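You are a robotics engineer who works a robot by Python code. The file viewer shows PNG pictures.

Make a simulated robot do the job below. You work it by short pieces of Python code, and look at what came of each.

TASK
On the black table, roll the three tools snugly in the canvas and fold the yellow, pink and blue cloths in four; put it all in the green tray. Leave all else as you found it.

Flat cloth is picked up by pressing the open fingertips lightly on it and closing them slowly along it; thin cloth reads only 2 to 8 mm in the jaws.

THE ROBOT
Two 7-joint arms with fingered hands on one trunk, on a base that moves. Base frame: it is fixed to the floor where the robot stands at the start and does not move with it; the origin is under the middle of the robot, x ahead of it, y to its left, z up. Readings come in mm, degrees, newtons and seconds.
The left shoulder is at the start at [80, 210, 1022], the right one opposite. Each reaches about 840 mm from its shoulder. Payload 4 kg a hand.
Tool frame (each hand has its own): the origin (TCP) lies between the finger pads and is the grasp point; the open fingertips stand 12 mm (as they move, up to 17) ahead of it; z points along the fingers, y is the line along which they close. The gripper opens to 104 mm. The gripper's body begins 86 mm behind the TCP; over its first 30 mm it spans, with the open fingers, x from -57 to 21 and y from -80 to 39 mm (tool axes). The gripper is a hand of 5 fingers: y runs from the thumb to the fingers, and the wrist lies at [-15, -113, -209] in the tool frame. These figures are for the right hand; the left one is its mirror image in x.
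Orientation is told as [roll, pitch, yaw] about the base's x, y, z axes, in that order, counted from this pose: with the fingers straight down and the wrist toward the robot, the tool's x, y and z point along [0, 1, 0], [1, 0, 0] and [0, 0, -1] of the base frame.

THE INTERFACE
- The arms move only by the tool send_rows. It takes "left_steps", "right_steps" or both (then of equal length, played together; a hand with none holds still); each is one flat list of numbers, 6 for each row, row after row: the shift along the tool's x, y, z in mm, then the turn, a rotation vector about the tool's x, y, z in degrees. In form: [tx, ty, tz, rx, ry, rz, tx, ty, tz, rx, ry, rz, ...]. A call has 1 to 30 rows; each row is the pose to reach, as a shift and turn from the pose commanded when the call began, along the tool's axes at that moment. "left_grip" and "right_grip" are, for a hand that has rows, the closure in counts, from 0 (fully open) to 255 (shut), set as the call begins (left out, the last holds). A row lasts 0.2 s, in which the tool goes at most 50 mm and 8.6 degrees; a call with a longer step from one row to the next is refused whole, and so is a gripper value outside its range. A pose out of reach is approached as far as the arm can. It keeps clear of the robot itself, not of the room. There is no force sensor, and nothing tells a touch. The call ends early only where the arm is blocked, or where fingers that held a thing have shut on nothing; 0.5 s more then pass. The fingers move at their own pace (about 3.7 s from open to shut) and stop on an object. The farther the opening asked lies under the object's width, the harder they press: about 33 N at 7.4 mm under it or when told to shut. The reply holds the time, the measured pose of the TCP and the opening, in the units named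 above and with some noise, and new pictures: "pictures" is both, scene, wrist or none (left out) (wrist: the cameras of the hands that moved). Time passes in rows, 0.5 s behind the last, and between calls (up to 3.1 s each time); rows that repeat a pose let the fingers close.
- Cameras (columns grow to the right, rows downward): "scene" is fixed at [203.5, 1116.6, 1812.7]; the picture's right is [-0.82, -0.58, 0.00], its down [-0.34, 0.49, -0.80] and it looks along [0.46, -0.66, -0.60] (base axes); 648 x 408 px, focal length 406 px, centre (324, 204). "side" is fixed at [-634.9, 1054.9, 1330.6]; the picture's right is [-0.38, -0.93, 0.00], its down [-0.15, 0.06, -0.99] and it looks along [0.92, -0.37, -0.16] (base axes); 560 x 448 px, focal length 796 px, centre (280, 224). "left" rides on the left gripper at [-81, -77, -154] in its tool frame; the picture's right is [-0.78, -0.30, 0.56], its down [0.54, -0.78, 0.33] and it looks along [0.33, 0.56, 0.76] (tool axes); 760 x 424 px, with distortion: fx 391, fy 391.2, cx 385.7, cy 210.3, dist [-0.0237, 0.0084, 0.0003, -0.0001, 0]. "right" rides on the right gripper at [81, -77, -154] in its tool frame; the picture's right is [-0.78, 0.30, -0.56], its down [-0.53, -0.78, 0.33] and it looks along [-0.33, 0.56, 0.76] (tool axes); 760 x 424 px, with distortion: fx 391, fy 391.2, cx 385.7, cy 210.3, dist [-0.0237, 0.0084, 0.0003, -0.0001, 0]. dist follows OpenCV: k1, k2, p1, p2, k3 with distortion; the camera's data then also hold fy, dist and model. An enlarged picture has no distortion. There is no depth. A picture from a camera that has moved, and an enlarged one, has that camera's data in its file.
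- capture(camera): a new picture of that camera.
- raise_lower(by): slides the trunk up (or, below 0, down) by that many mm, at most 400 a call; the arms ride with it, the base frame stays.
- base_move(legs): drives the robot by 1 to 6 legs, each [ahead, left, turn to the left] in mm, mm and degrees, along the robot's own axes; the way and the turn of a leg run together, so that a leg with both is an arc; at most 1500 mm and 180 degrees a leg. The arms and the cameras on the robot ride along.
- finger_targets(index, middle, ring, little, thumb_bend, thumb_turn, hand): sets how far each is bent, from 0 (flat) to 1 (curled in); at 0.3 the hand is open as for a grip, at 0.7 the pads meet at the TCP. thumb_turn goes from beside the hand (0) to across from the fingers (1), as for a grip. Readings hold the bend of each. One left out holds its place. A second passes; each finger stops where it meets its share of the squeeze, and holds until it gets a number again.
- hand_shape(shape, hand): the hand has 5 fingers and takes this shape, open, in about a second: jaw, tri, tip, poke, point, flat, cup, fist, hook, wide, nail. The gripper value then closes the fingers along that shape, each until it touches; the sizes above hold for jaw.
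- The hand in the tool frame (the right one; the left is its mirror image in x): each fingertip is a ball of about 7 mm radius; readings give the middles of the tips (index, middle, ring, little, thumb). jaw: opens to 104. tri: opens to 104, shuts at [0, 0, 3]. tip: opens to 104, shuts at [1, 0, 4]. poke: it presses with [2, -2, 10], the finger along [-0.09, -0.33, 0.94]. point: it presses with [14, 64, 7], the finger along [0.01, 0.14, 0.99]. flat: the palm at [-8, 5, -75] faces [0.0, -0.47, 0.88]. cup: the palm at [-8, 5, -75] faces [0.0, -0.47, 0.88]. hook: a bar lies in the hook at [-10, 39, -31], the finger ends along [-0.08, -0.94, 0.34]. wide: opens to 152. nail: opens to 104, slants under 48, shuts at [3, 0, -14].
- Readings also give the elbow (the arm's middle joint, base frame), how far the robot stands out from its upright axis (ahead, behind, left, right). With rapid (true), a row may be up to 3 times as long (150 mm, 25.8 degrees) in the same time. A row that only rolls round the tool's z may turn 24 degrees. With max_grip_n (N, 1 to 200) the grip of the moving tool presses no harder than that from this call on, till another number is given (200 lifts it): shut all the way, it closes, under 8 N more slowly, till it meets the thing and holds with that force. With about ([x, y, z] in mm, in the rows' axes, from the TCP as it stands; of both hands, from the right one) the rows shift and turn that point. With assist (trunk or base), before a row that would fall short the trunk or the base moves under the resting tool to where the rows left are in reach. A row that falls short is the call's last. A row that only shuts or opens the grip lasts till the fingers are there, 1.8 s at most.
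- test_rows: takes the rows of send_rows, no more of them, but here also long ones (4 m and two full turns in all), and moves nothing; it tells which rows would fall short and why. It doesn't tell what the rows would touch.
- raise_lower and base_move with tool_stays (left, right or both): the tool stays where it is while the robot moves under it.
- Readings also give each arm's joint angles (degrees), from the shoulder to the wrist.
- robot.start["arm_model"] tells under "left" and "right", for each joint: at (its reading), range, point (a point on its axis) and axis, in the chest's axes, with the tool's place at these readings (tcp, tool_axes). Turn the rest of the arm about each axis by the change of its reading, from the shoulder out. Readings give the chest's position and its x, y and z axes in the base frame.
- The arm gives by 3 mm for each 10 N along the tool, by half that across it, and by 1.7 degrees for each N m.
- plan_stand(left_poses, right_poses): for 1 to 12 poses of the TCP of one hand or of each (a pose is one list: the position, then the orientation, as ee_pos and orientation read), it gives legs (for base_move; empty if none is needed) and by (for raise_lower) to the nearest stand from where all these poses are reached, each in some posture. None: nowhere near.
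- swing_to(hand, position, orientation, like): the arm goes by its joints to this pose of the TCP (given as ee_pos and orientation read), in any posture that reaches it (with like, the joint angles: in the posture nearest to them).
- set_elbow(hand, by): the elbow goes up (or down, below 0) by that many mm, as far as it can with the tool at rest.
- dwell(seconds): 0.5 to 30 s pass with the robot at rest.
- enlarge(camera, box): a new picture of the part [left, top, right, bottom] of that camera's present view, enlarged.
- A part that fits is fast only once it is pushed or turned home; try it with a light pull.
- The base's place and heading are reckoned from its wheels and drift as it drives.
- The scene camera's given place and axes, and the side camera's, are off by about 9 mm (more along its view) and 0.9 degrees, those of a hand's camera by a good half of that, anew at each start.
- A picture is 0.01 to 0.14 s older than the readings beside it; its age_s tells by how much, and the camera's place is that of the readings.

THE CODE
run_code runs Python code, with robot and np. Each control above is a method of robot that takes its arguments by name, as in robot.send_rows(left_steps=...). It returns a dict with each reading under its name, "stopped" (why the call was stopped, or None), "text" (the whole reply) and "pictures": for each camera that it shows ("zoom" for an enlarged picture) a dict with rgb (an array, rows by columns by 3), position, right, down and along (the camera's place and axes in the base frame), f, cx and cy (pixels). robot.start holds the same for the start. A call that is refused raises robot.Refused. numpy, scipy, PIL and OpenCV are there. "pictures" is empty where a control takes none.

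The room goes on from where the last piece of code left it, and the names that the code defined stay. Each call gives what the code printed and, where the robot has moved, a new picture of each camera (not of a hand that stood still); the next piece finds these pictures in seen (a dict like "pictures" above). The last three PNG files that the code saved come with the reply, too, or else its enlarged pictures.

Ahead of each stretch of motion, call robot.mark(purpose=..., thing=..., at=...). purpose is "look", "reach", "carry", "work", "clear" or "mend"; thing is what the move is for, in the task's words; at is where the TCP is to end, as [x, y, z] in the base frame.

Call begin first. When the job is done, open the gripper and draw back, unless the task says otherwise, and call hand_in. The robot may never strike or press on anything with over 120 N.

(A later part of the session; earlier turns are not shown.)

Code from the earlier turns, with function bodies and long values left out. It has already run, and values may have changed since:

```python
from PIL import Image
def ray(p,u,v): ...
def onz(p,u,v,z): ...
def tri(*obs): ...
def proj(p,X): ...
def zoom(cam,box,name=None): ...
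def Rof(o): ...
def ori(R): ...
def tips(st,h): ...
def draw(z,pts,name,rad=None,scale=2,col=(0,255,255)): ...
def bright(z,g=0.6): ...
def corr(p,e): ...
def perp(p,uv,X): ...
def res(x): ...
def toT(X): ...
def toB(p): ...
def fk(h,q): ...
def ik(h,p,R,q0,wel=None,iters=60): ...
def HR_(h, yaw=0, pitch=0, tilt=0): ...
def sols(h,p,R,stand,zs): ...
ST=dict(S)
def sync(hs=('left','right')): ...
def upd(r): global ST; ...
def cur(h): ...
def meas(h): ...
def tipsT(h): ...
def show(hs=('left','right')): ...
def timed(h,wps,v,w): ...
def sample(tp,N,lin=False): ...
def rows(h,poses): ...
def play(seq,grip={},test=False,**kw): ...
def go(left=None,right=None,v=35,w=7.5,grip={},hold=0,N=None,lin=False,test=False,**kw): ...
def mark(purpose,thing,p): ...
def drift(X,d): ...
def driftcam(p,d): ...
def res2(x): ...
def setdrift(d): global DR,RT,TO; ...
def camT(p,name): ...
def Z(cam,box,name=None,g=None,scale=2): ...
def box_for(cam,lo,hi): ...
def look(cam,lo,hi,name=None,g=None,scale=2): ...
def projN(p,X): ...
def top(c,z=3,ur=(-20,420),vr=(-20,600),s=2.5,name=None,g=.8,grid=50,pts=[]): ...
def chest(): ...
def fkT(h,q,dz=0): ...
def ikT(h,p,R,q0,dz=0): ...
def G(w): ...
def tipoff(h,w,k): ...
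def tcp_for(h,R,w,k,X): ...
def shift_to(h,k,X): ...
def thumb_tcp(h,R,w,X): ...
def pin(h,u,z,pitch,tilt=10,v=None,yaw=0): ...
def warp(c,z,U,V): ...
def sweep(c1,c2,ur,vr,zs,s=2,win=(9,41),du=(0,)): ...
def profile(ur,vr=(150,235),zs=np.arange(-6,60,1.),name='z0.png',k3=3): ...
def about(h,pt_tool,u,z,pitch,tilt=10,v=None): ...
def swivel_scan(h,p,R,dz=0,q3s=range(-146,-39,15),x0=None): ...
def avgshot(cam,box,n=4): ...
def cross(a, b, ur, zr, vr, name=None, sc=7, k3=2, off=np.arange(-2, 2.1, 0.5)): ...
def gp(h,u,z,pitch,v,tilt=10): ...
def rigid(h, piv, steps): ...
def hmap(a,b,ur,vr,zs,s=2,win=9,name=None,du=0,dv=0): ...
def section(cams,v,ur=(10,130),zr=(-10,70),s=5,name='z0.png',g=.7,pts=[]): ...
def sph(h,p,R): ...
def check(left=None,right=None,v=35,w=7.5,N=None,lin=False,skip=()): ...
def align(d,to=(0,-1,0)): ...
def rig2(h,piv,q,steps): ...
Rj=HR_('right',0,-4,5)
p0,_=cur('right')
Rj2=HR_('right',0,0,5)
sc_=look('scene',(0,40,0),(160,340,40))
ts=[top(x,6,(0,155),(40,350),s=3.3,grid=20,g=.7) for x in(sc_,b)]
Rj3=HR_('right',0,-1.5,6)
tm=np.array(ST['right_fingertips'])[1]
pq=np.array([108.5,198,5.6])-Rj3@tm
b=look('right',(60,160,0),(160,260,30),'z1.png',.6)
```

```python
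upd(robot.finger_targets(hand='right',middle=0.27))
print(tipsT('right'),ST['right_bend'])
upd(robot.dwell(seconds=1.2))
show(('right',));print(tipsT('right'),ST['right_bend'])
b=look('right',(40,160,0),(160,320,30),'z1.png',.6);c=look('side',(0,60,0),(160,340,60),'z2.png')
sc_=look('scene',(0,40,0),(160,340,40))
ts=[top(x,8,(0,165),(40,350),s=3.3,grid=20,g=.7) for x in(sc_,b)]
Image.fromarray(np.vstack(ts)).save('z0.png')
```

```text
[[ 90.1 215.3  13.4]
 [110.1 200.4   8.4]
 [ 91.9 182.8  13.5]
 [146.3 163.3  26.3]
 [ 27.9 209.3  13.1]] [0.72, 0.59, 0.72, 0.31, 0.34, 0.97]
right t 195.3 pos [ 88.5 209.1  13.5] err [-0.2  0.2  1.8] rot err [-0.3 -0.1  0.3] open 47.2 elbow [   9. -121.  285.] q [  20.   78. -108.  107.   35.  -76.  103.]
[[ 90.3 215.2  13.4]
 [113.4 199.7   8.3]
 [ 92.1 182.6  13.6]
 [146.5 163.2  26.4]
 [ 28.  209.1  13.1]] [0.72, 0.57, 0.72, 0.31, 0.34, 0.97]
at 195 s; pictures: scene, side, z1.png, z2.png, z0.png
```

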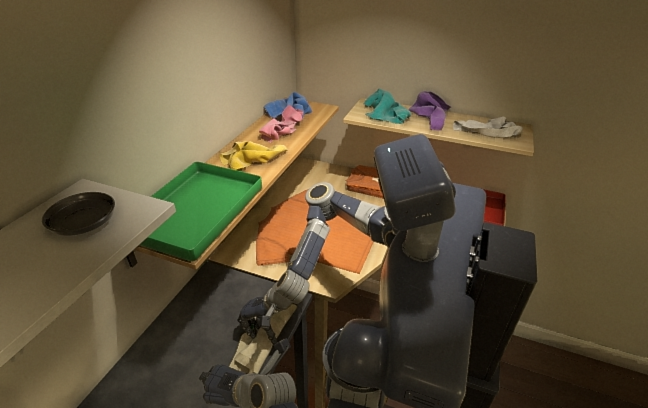

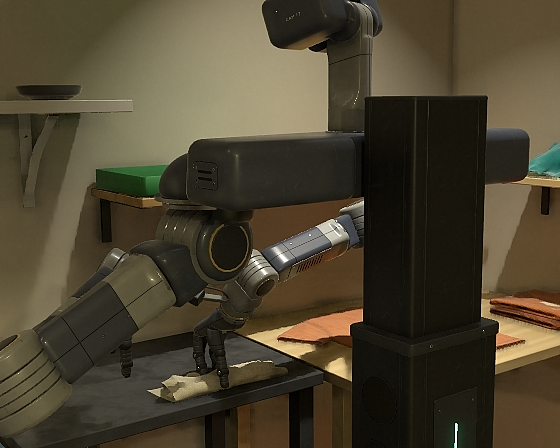

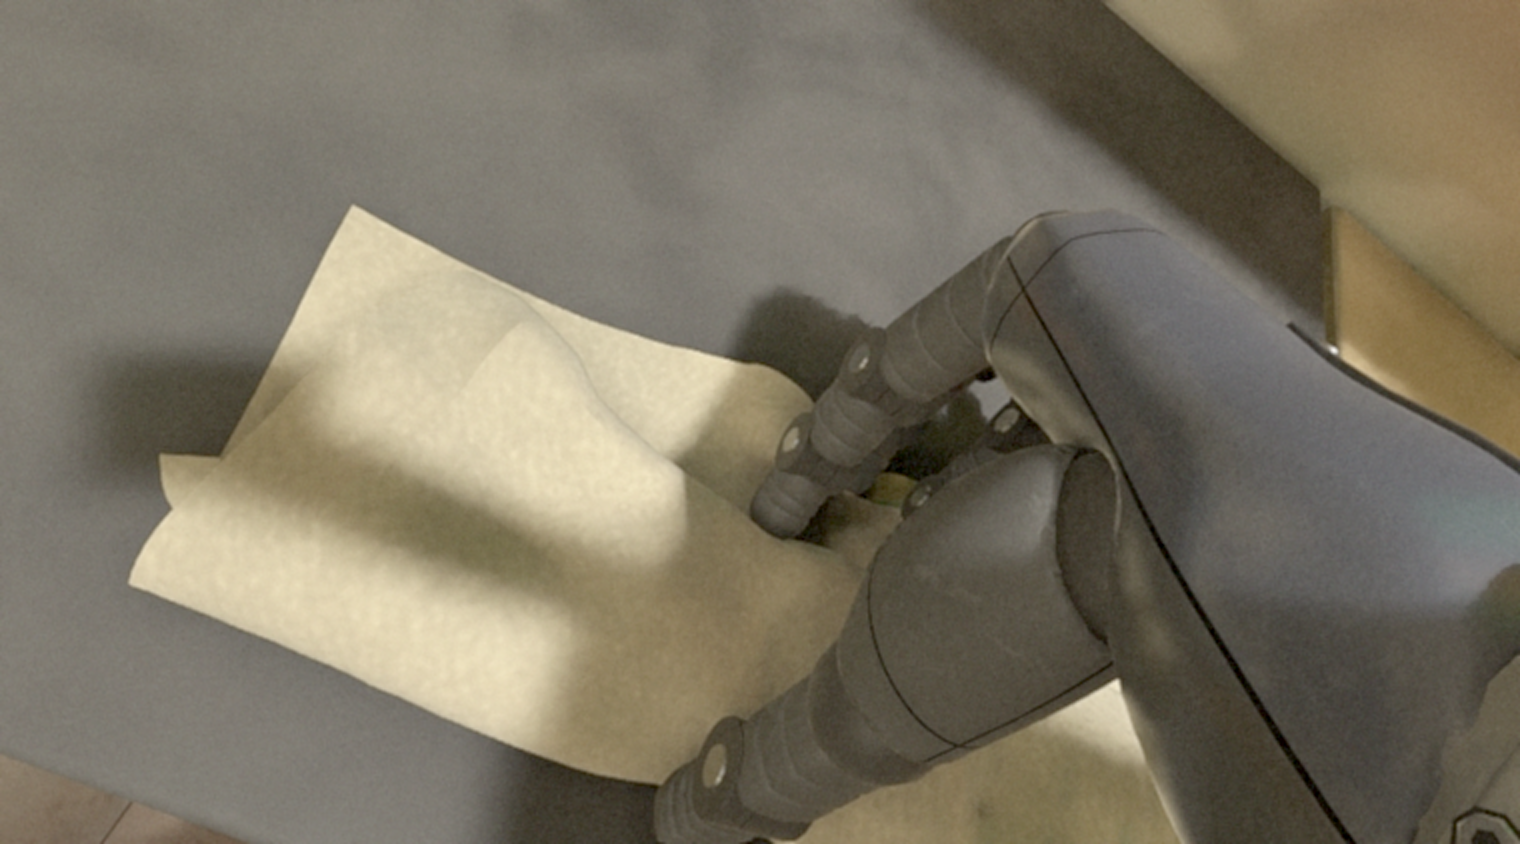

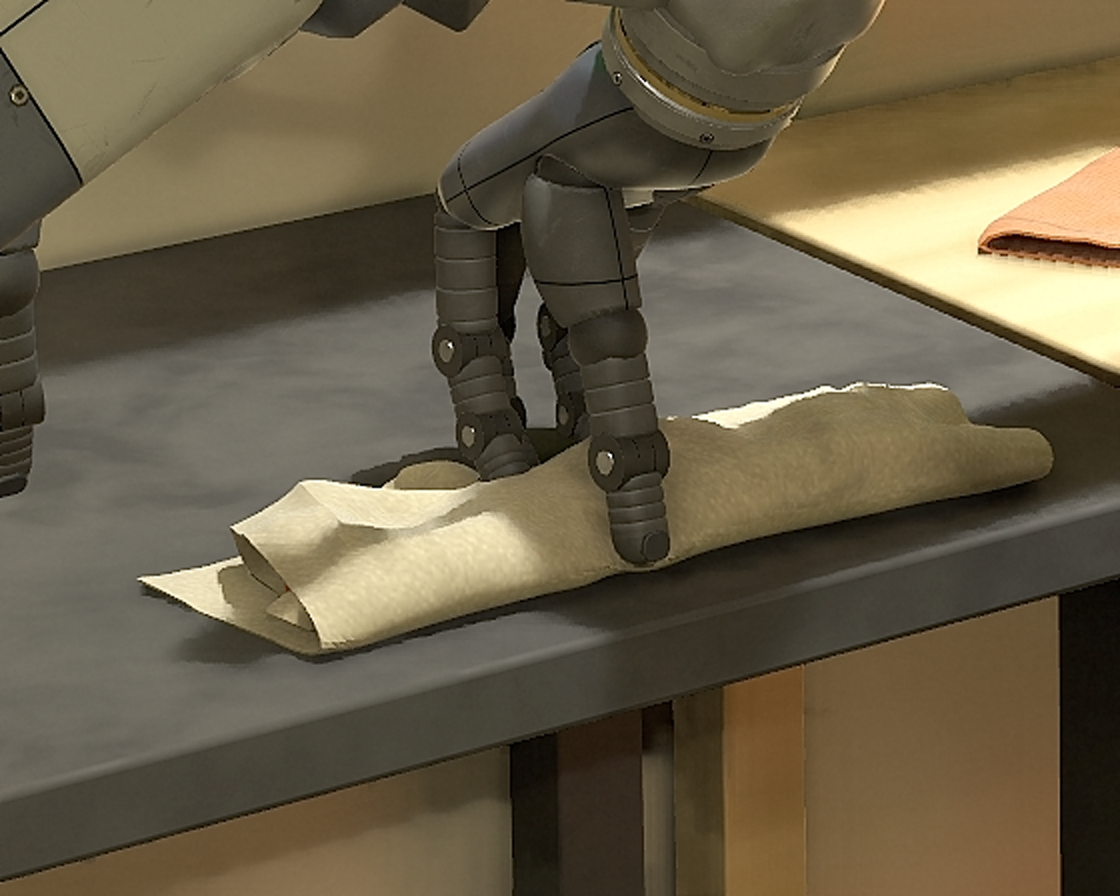

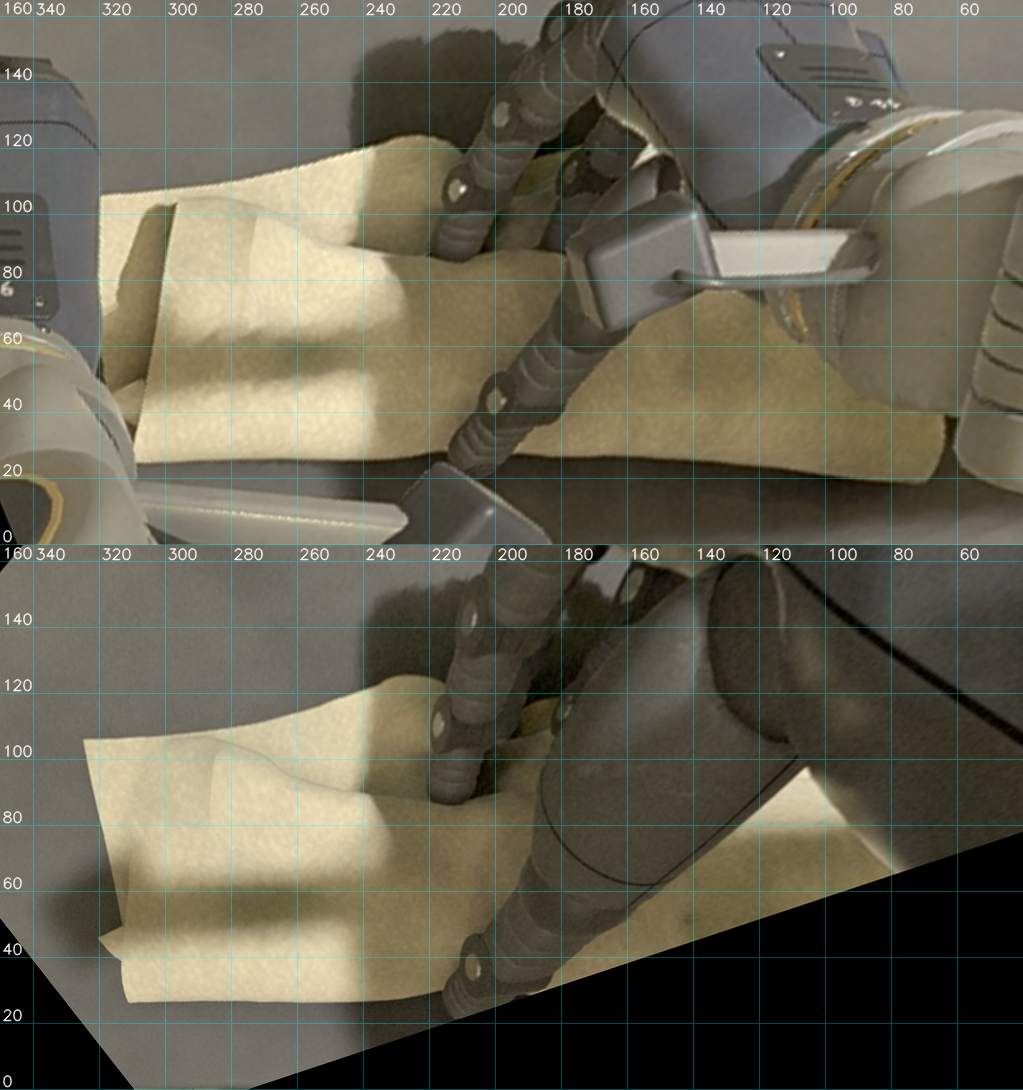

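```python
p0,R0_=cur('right')
go(right=[(p0+[0,0,1.0],R0_)],N=1,max_grip_n=24)
print(tipsT('right'),ST['right_bend'])
upd(robot.finger_targets(hand='right',middle=0.27,thumb_bend=0.22))
show(('right',));print(tipsT('right'),ST['right_bend'])
```

```text
[[ 90.5 215.5  14.6]
 [130.5 197.4   9. ]
 [ 92.3 182.9  14.7]
 [146.6 163.4  27.7]
 [ 28.2 209.4  14.1]] [0.72, 0.43, 0.72, 0.31, 0.34, 0.97]
right t 197.1 pos [ 88.4 209.5  14.5] err [-0.2  0.5  1.8] rot err [-0.2 -0.4  0.3] open 54.2 elbow [   9. -121.  285.] q [  20.   78. -108.  107.   35.  -76.  103.]
[[ 90.9 215.6  12.2]
 [148.7 198.9   7.7]
 [ 92.1 182.9  14.6]
 [146.4 163.5  27.6]
 [ 22.  207.6  16.5]] [0.72, 0.3, 0.72, 0.31, 0.29, 0.97]
at 197 s; pictures: scene, right, side
```

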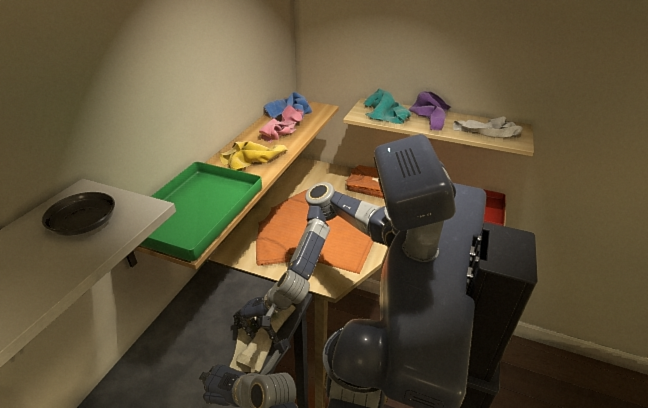

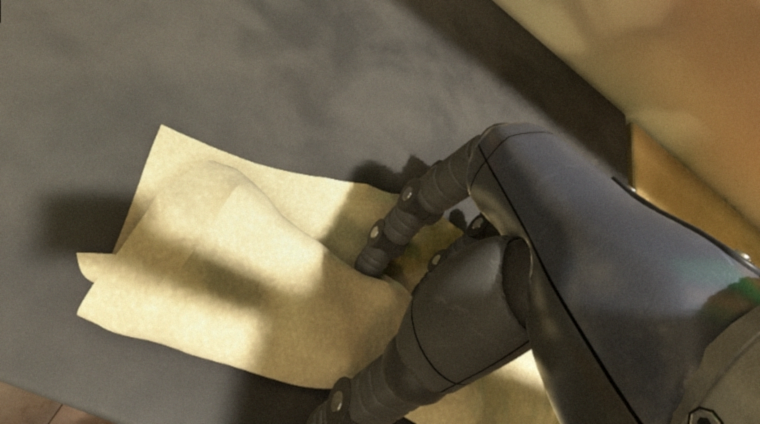

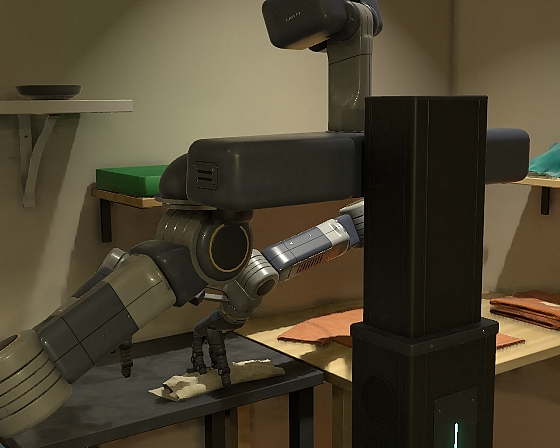

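```python
b=look('right',(40,160,0),(160,320,30),'z1.png',.6);c=look('side',(0,60,0),(160,340,60),'z2.png')
sc_=look('scene',(0,40,0),(160,340,40))
ts=[top(x,8,(0,165),(40,350),s=3.3,grid=20,g=.7) for x in(sc_,b)]
Image.fromarray(np.vstack(ts)).save('z0.png')
```

```text
at 197 s; pictures: z1.png, z2.png, z0.png
```

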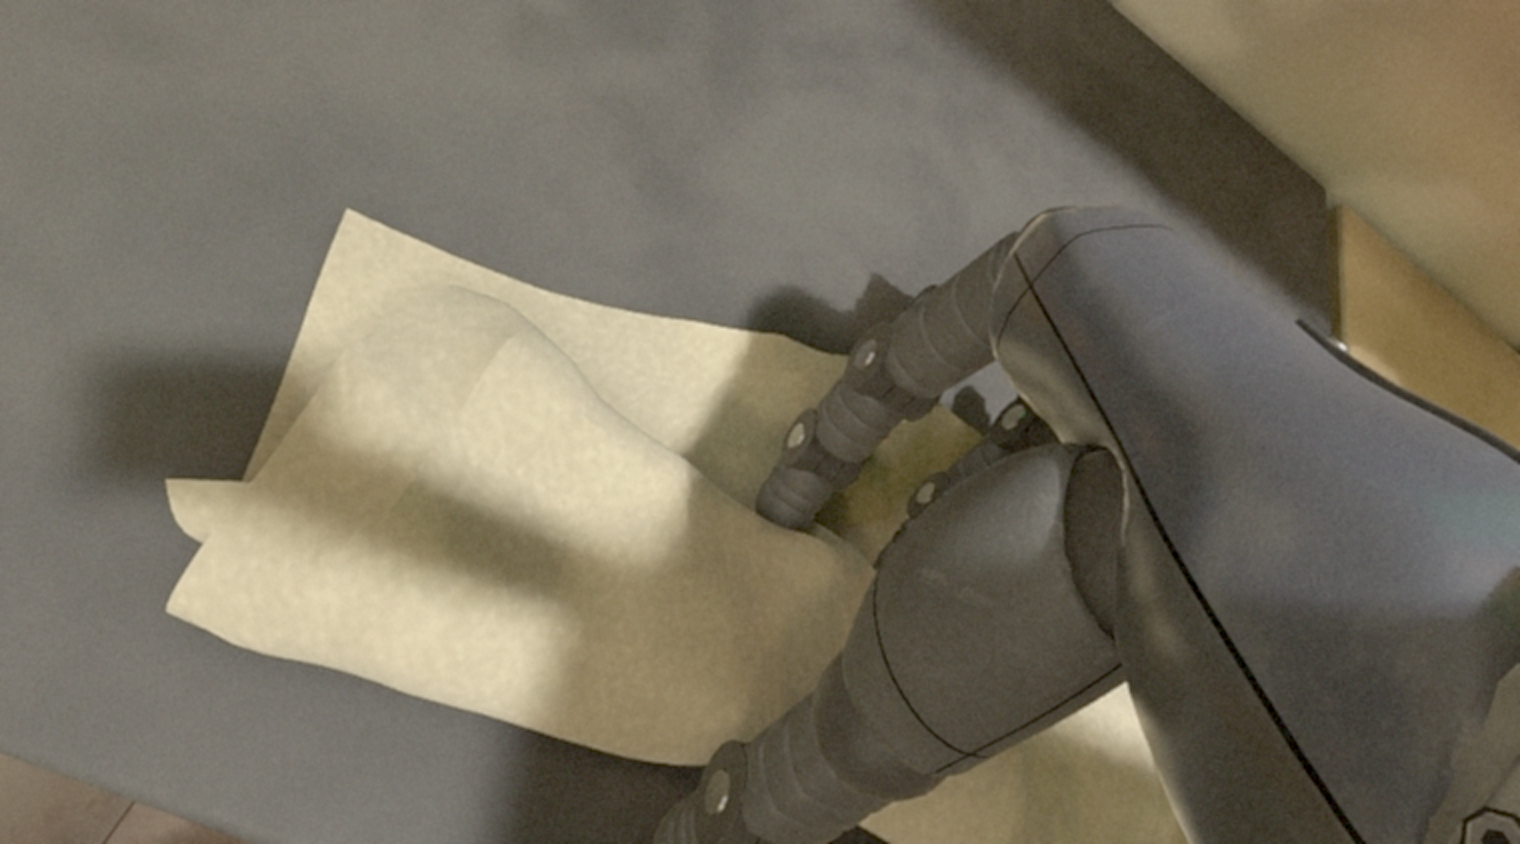

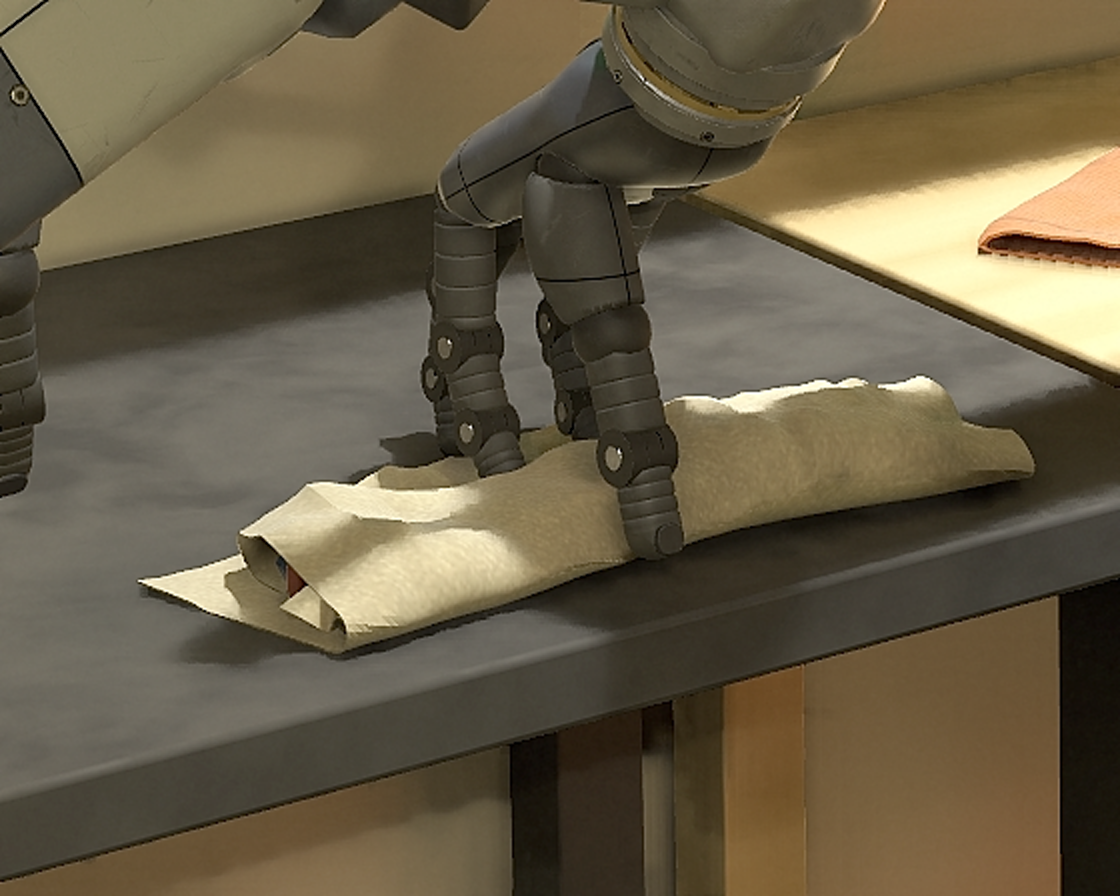

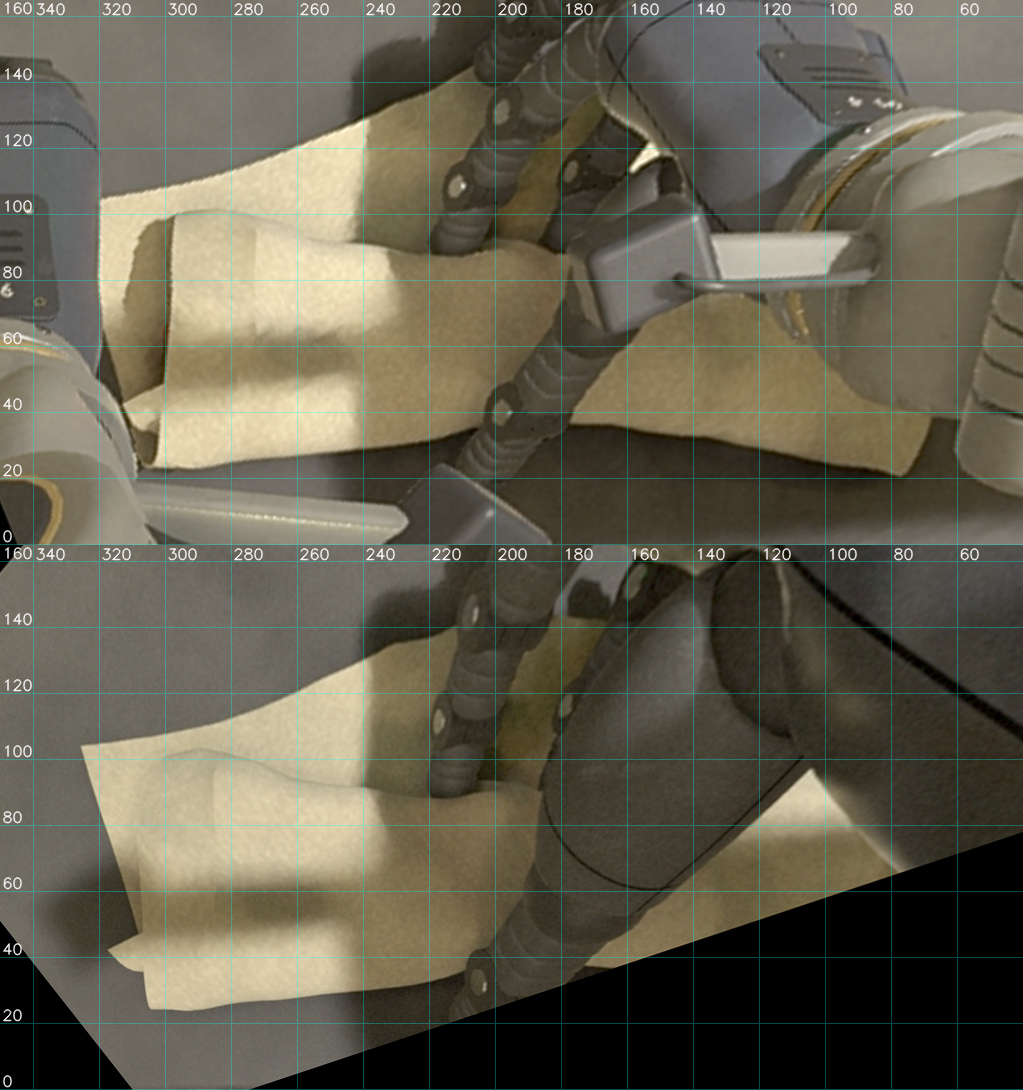

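```python
p0,R0_=cur('right')
mark('reach','canvas tail end',(100,132,50))
upd(robot.hand_shape(shape='jaw',hand='left'))
go(right=[(p0+[3,0,14],R0_,8),(p0+[6,-4,40],R0_,16)],left=[gp('left',45,96,10,408,11)])
WR=[gp('right',100,56,0,132,15)];WL=[gp('left',85,75,3,320,14),gp('left',100,58,0,268,15)]
check(right=WR,left=WL)
go(right=WR,left=WL,N=13,grip={'left':G(0),'right':G(0)})
show(('left','right'));print(tipsT('left'),tipsT('right'))
a=look('left',(20,150,0),(160,330,30));b=look('right',(20,60,0),(160,250,30));sc_=look('scene',(0,40,0),(160,340,40))
ts=[top(x,4,(0,165),(40,350),s=3.3,grid=20,g=.7) for x in(a,b)]
Image.fromarray(np.vstack(ts)).save('z0.png');draw(bright(a,.7),[],'z1.png');draw(bright(b,.7),[],'z2.png')
```

```text
rows 5 {'hands': (11, 4, (0, 0))}
left t 203.2 pos [101.  268.   57.9] err [ 1.   0.  -0.1] rot err [ 0.3 -0.1  0.1] open 0.0 elbow [-111.  609.  176.] q [ 46.  56. -92. 118.  29. -77.  72.]
right t 203.2 pos [100.1 131.8  55.4] err [ 0.1 -0.2 -0.6] rot err [-0.5  0.4  0.2] open 0.0 elbow [ -62. -228.  306.] q [  45.   82. -107.  118.   37.  -62.   95.]
[[104.3 261.2  54.9]
 [104.4 277.8  52.5]
 [105.  294.4  50.8]
 [106.6 312.9  58.9]
 [ 95.2 267.4  55.4]] [[104.4 138.9  53. ]
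 [106.9 122.3  49.3]
 [103.4 105.   48.9]
 [143.1  87.2  56.2]
 [ 95.5 132.6  52.5]]
at 203 s; pictures: scene, right, left, side, z0.png, z1.png, z2.png
```

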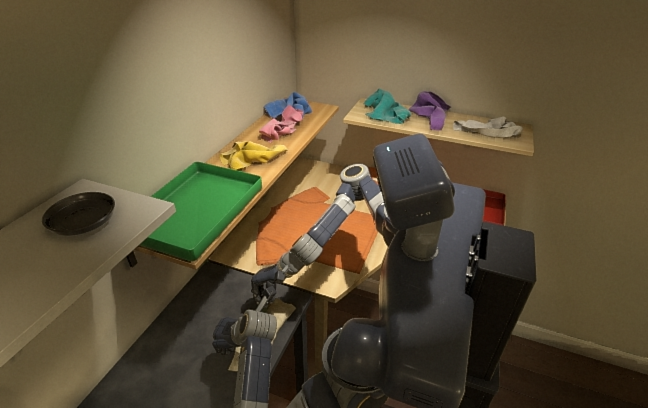

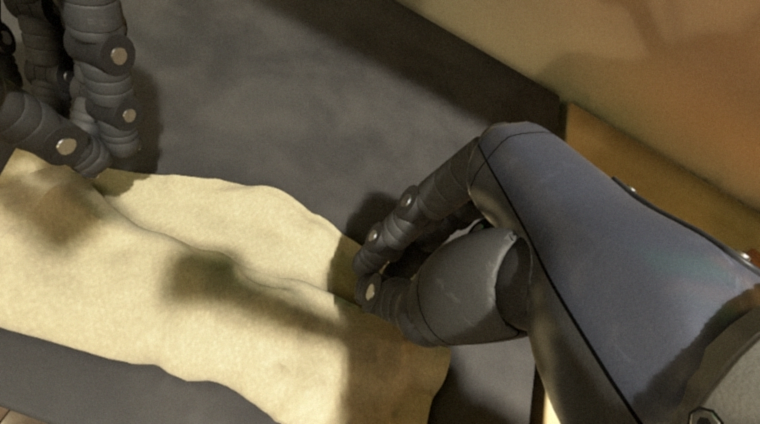

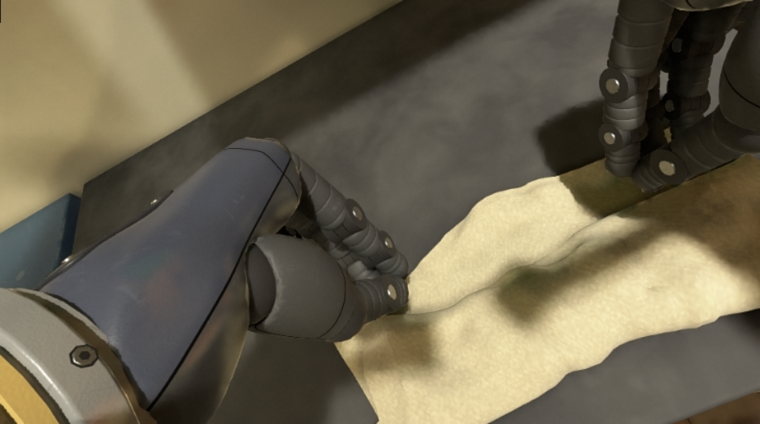

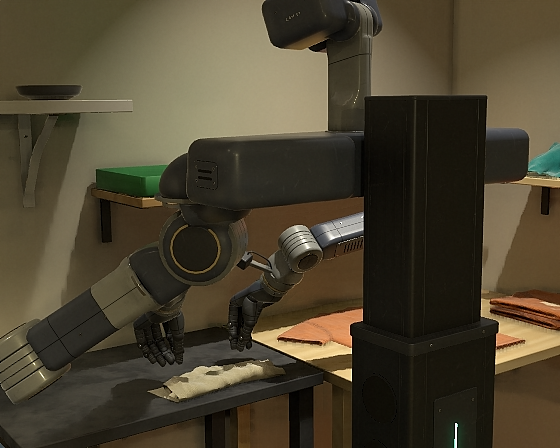

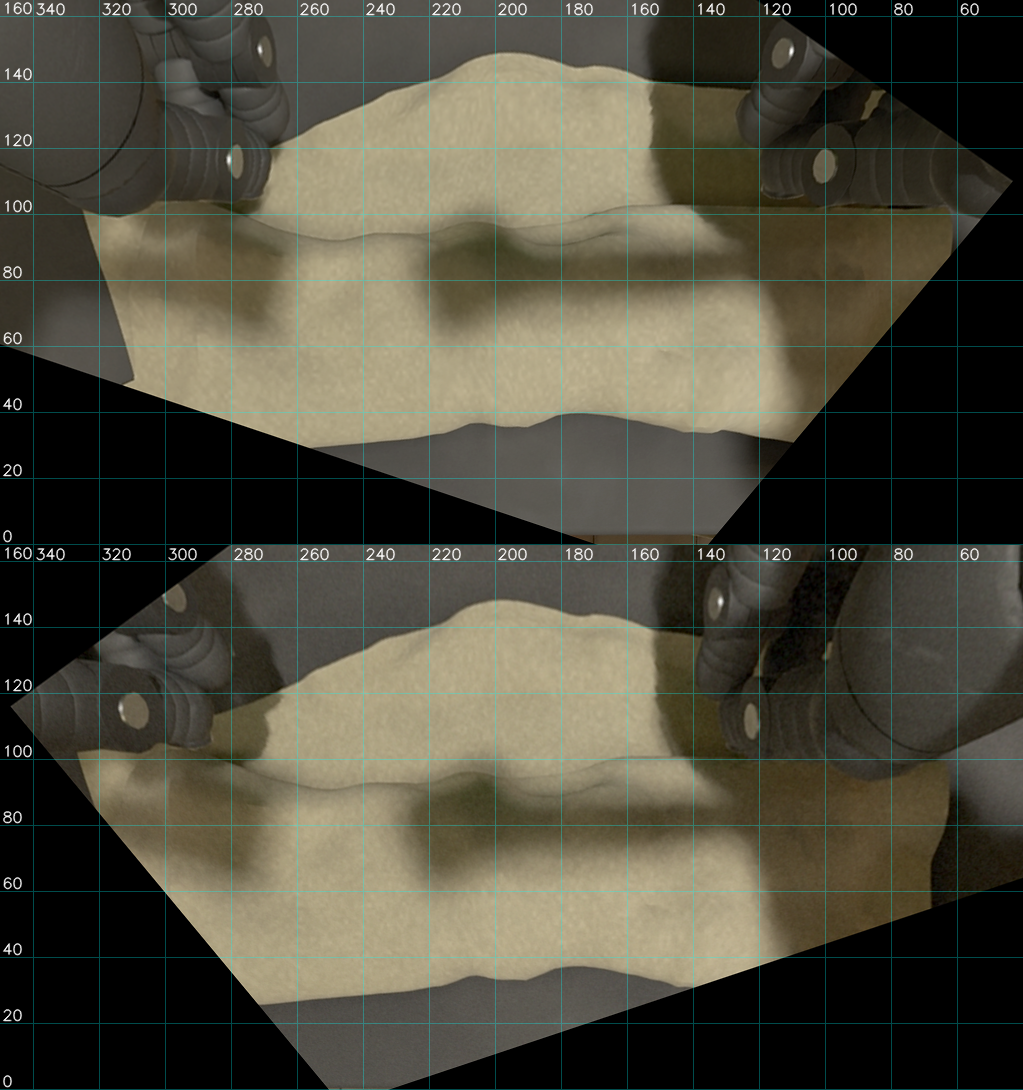

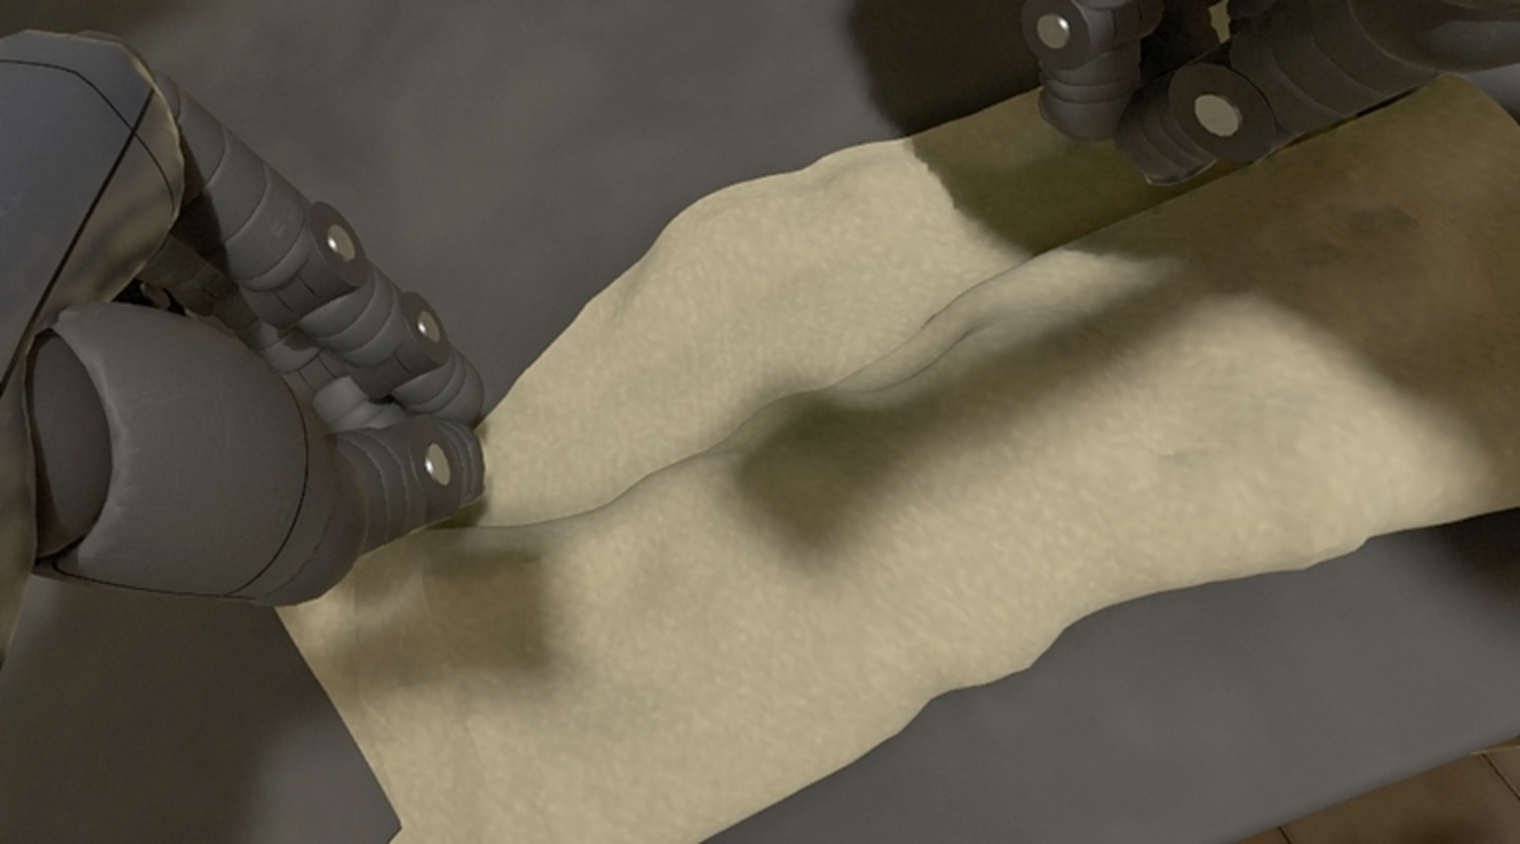

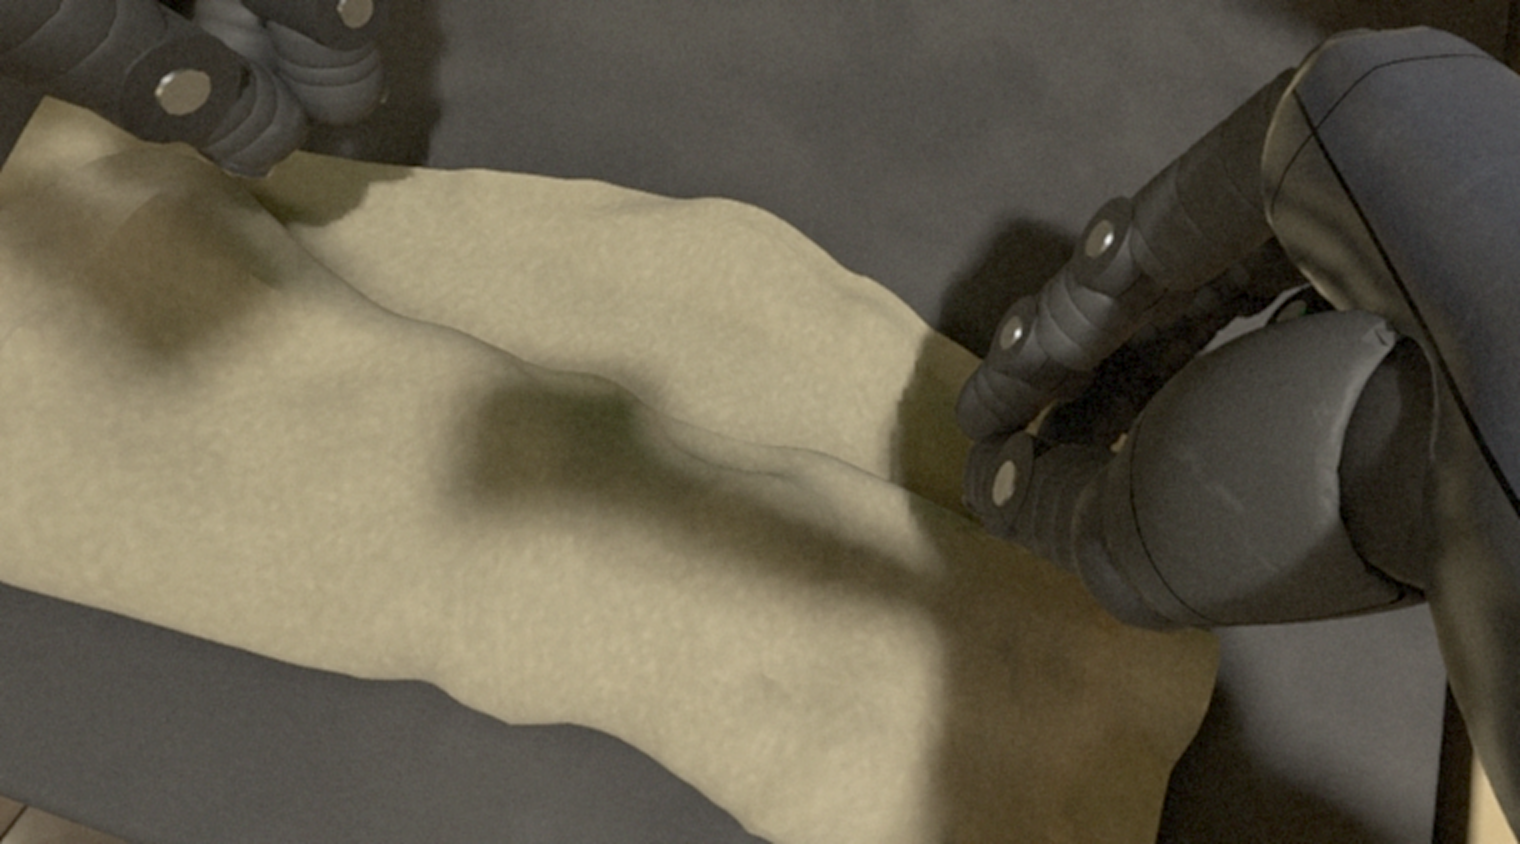

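```python
upd(robot.dwell(seconds=0.5)) if False else None
print(ST['left_fingertips'],ST['left_bend']);print(ST['right_fingertips'],ST['right_bend'])
LP={}
for h,u,v in(('left',104,264),('right',111,122)):
    R=HR_(h,0,0,13);T=np.array(ST[h+'_fingertips'])@R.T
    z=5.9-T[1:3,2].min();LP[h]=(np.array([u,v,z]),R);print(h,LP[h][0],(LP[h][0]+T).round(1))
check(left=[LP['left']],right=[LP['right']])
```

```text
[[-5.9, 3.3, 4.7], [10.8, 3.4, 2.8], [27.3, 4.1, 0.2], [43.1, 5.7, -12.3], [0.0, -5.8, 2.6]] [0.7, 0.71, 0.71, 0.71, 0.7, 1.0]
[[6.2, 4.4, 4.1], [-10.8, 6.8, 3.5], [-27.6, 3.3, -0.4], [-43.1, 42.9, -12.3], [0.0, -4.6, 3.0]] [0.7, 0.7, 0.71, 0.44, 0.71, 1.0]
left [104.  264.   12.2] [[107.3 257.2   9. ]
 [107.4 273.9   7.1]
 [108.1 290.6   5.9]
 [109.7 308.8  14.5]
 [ 98.2 263.4   9.7]]
right [111.  122.   11.7] [[115.4 129.    9.1]
 [117.8 112.3   5.9]
 [114.3  95.    5.9]
 [153.9  77.2  14. ]
 [106.4 122.7   8.8]]
rows 2 {'hands': (6, 1, (0, 0)), 'l table': (9, 1, 12), 'r table': (8, 1, 12)}
at 203 s; pictures: none, as the robot has not moved
```

```python
go(**{h:[(LP[h][0]+[5,0,22],LP[h][1]),(LP[h][0]+[3,0,7],LP[h][1],12),(LP[h][0],LP[h][1],5)] for h in LP})
show(('left','right'));print(tipsT('left'),tipsT('right'))
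a=look('left',(20,150,0),(160,330,30),'z1.png',.7);b=look('right',(20,60,0),(160,250,30),'z2.png',.7)
```

```text
left t 204.6 pos [105.4 264.3  14. ] err [1.4 0.3 1.8] rot err [-0.  -0.2 -0. ] open 0.0 elbow [-118.  602.  163.] q [ 46.  52. -98. 113.  22. -72.  73.]
right t 204.6 pos [113.1 122.   13.4] err [ 2.1 -0.   1.7] rot err [-0.3 -0.   0.2] open 0.0 elbow [ -64. -225.  286.] q [  44.   78. -112.  113.   31.  -58.   94.]
[[108.3 257.4  10.6]
 [108.6 273.1   8.7]
 [105.  290.4   8.1]
 [107.6 308.6  15.4]
 [100.6 263.8  10.3]] [[116.7 129.6  11. ]
 [118.1 111.6   8.8]
 [112.9  95.4   8.4]
 [155.1  78.1  15.4]
 [112.4 121.2  11.6]]
at 205 s; pictures: scene, right, left, side, z1.png, z2.png
```

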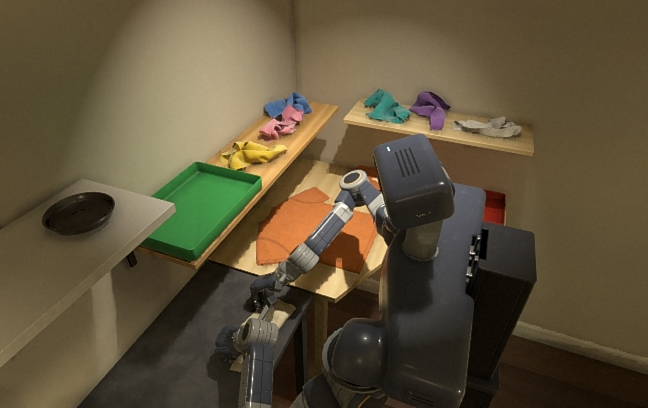

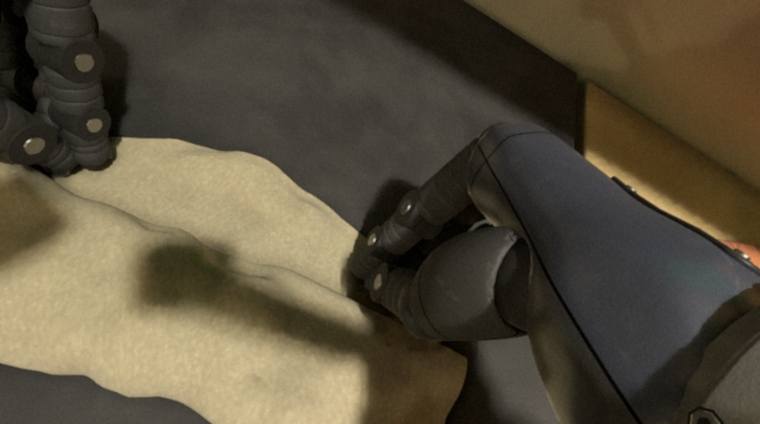

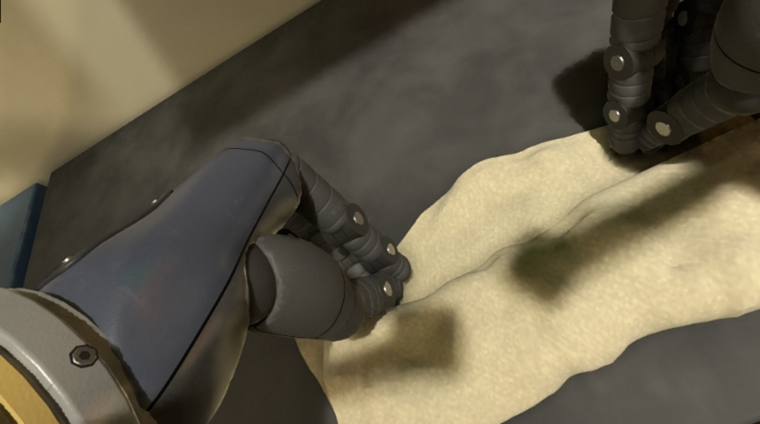

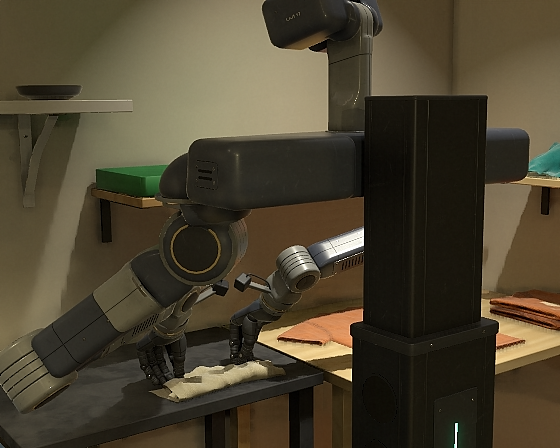

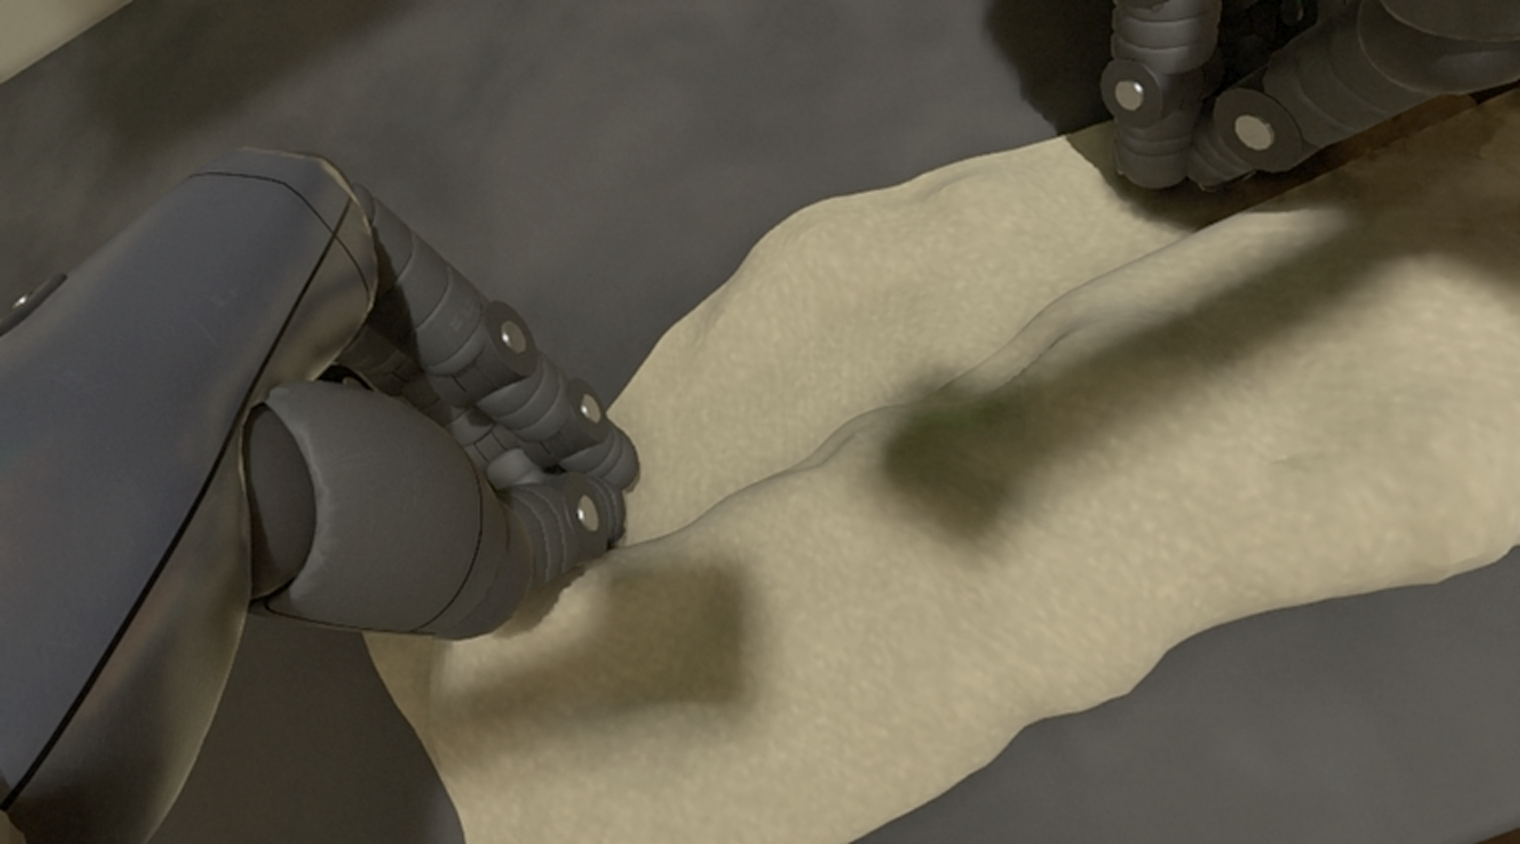

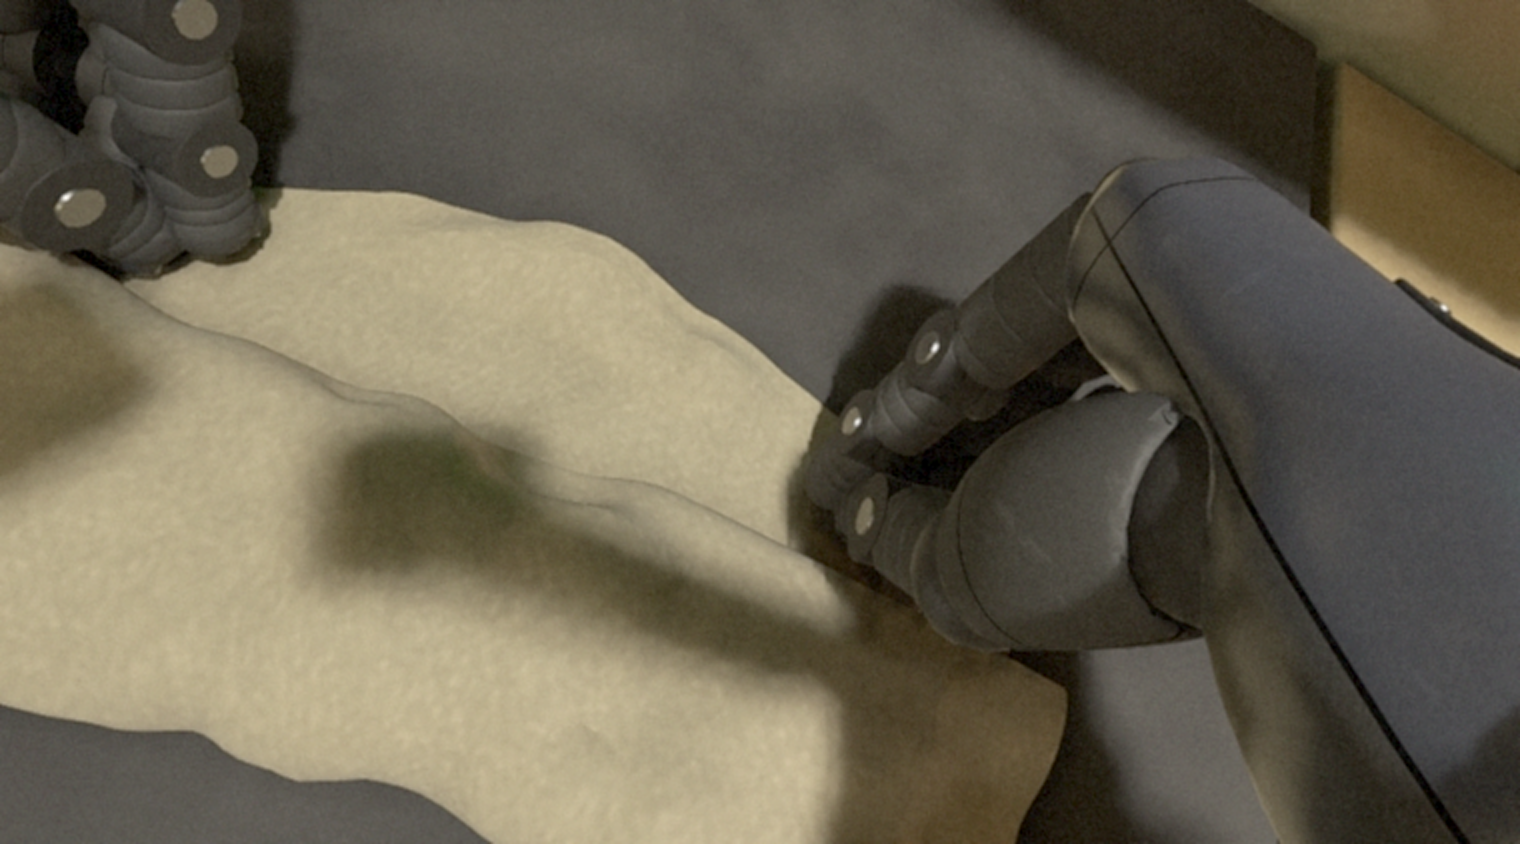

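```python
mark('work','canvas tail end',LP['left'][0]+[23,0,2])
W={}
for h,d in(('left',23),('right',16)):
    p,R=LP[h];W[h]=[(p+[d*f,0,dz],R) for f,dz in zip(np.linspace(.1,1,9),(.3,.8,1.2,1.6,1.9,2.1,2.2,2.2,2.2))]
play({h:W[h]+[W[h][-1]]*1 for h in W},{'left':G(48),'right':G(44)},max_grip_n=33)
show(('left','right'));print(tipsT('left'),tipsT('right'))
a=look('left',(20,150,0),(160,330,30));b=look('right',(20,60,0),(160,250,30));c=look('side',(0,60,0),(160,340,60),'z2.png');sc_=look('scene',(0,40,0),(180,340,40),'z1.png')
ts=[top(x,6,(10,175),(40,350),s=3.3,grid=20,g=.7) for x in(a,b)]
Image.fromarray(np.vstack(ts)).save('z0.png')
```

```text
left t 207.8 pos [127.5 264.2  14.9] err [0.5 0.2 0.5] rot err [ 0.  -0.1  0.1] open 47.6 elbow [-108.  597.  166.] q [ 44.  54. -95. 108.  25. -71.  71.]
right t 207.8 pos [126.9 122.2  14.8] err [-0.1  0.2  0.9] rot err [-0.2 -0.   0.1] open 43.6 elbow [ -60. -222.  287.] q [  44.   78. -111.  110.   33.  -57.   92.]
[[158.9 257.8  12.2]
 [157.1 274.    9.2]
 [159.8 290.2   8.2]
 [161.3 308.1  16.8]
 [ 96.  263.3  12. ]] [[155.4 128.9  12.2]
 [155.4 112.3   8.7]
 [156.8  95.1   8.4]
 [158.3  77.6  17. ]
 [ 96.6 123.   12.1]]
at 208 s; pictures: scene, right, left, side, z2.png, z1.png, z0.png
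```

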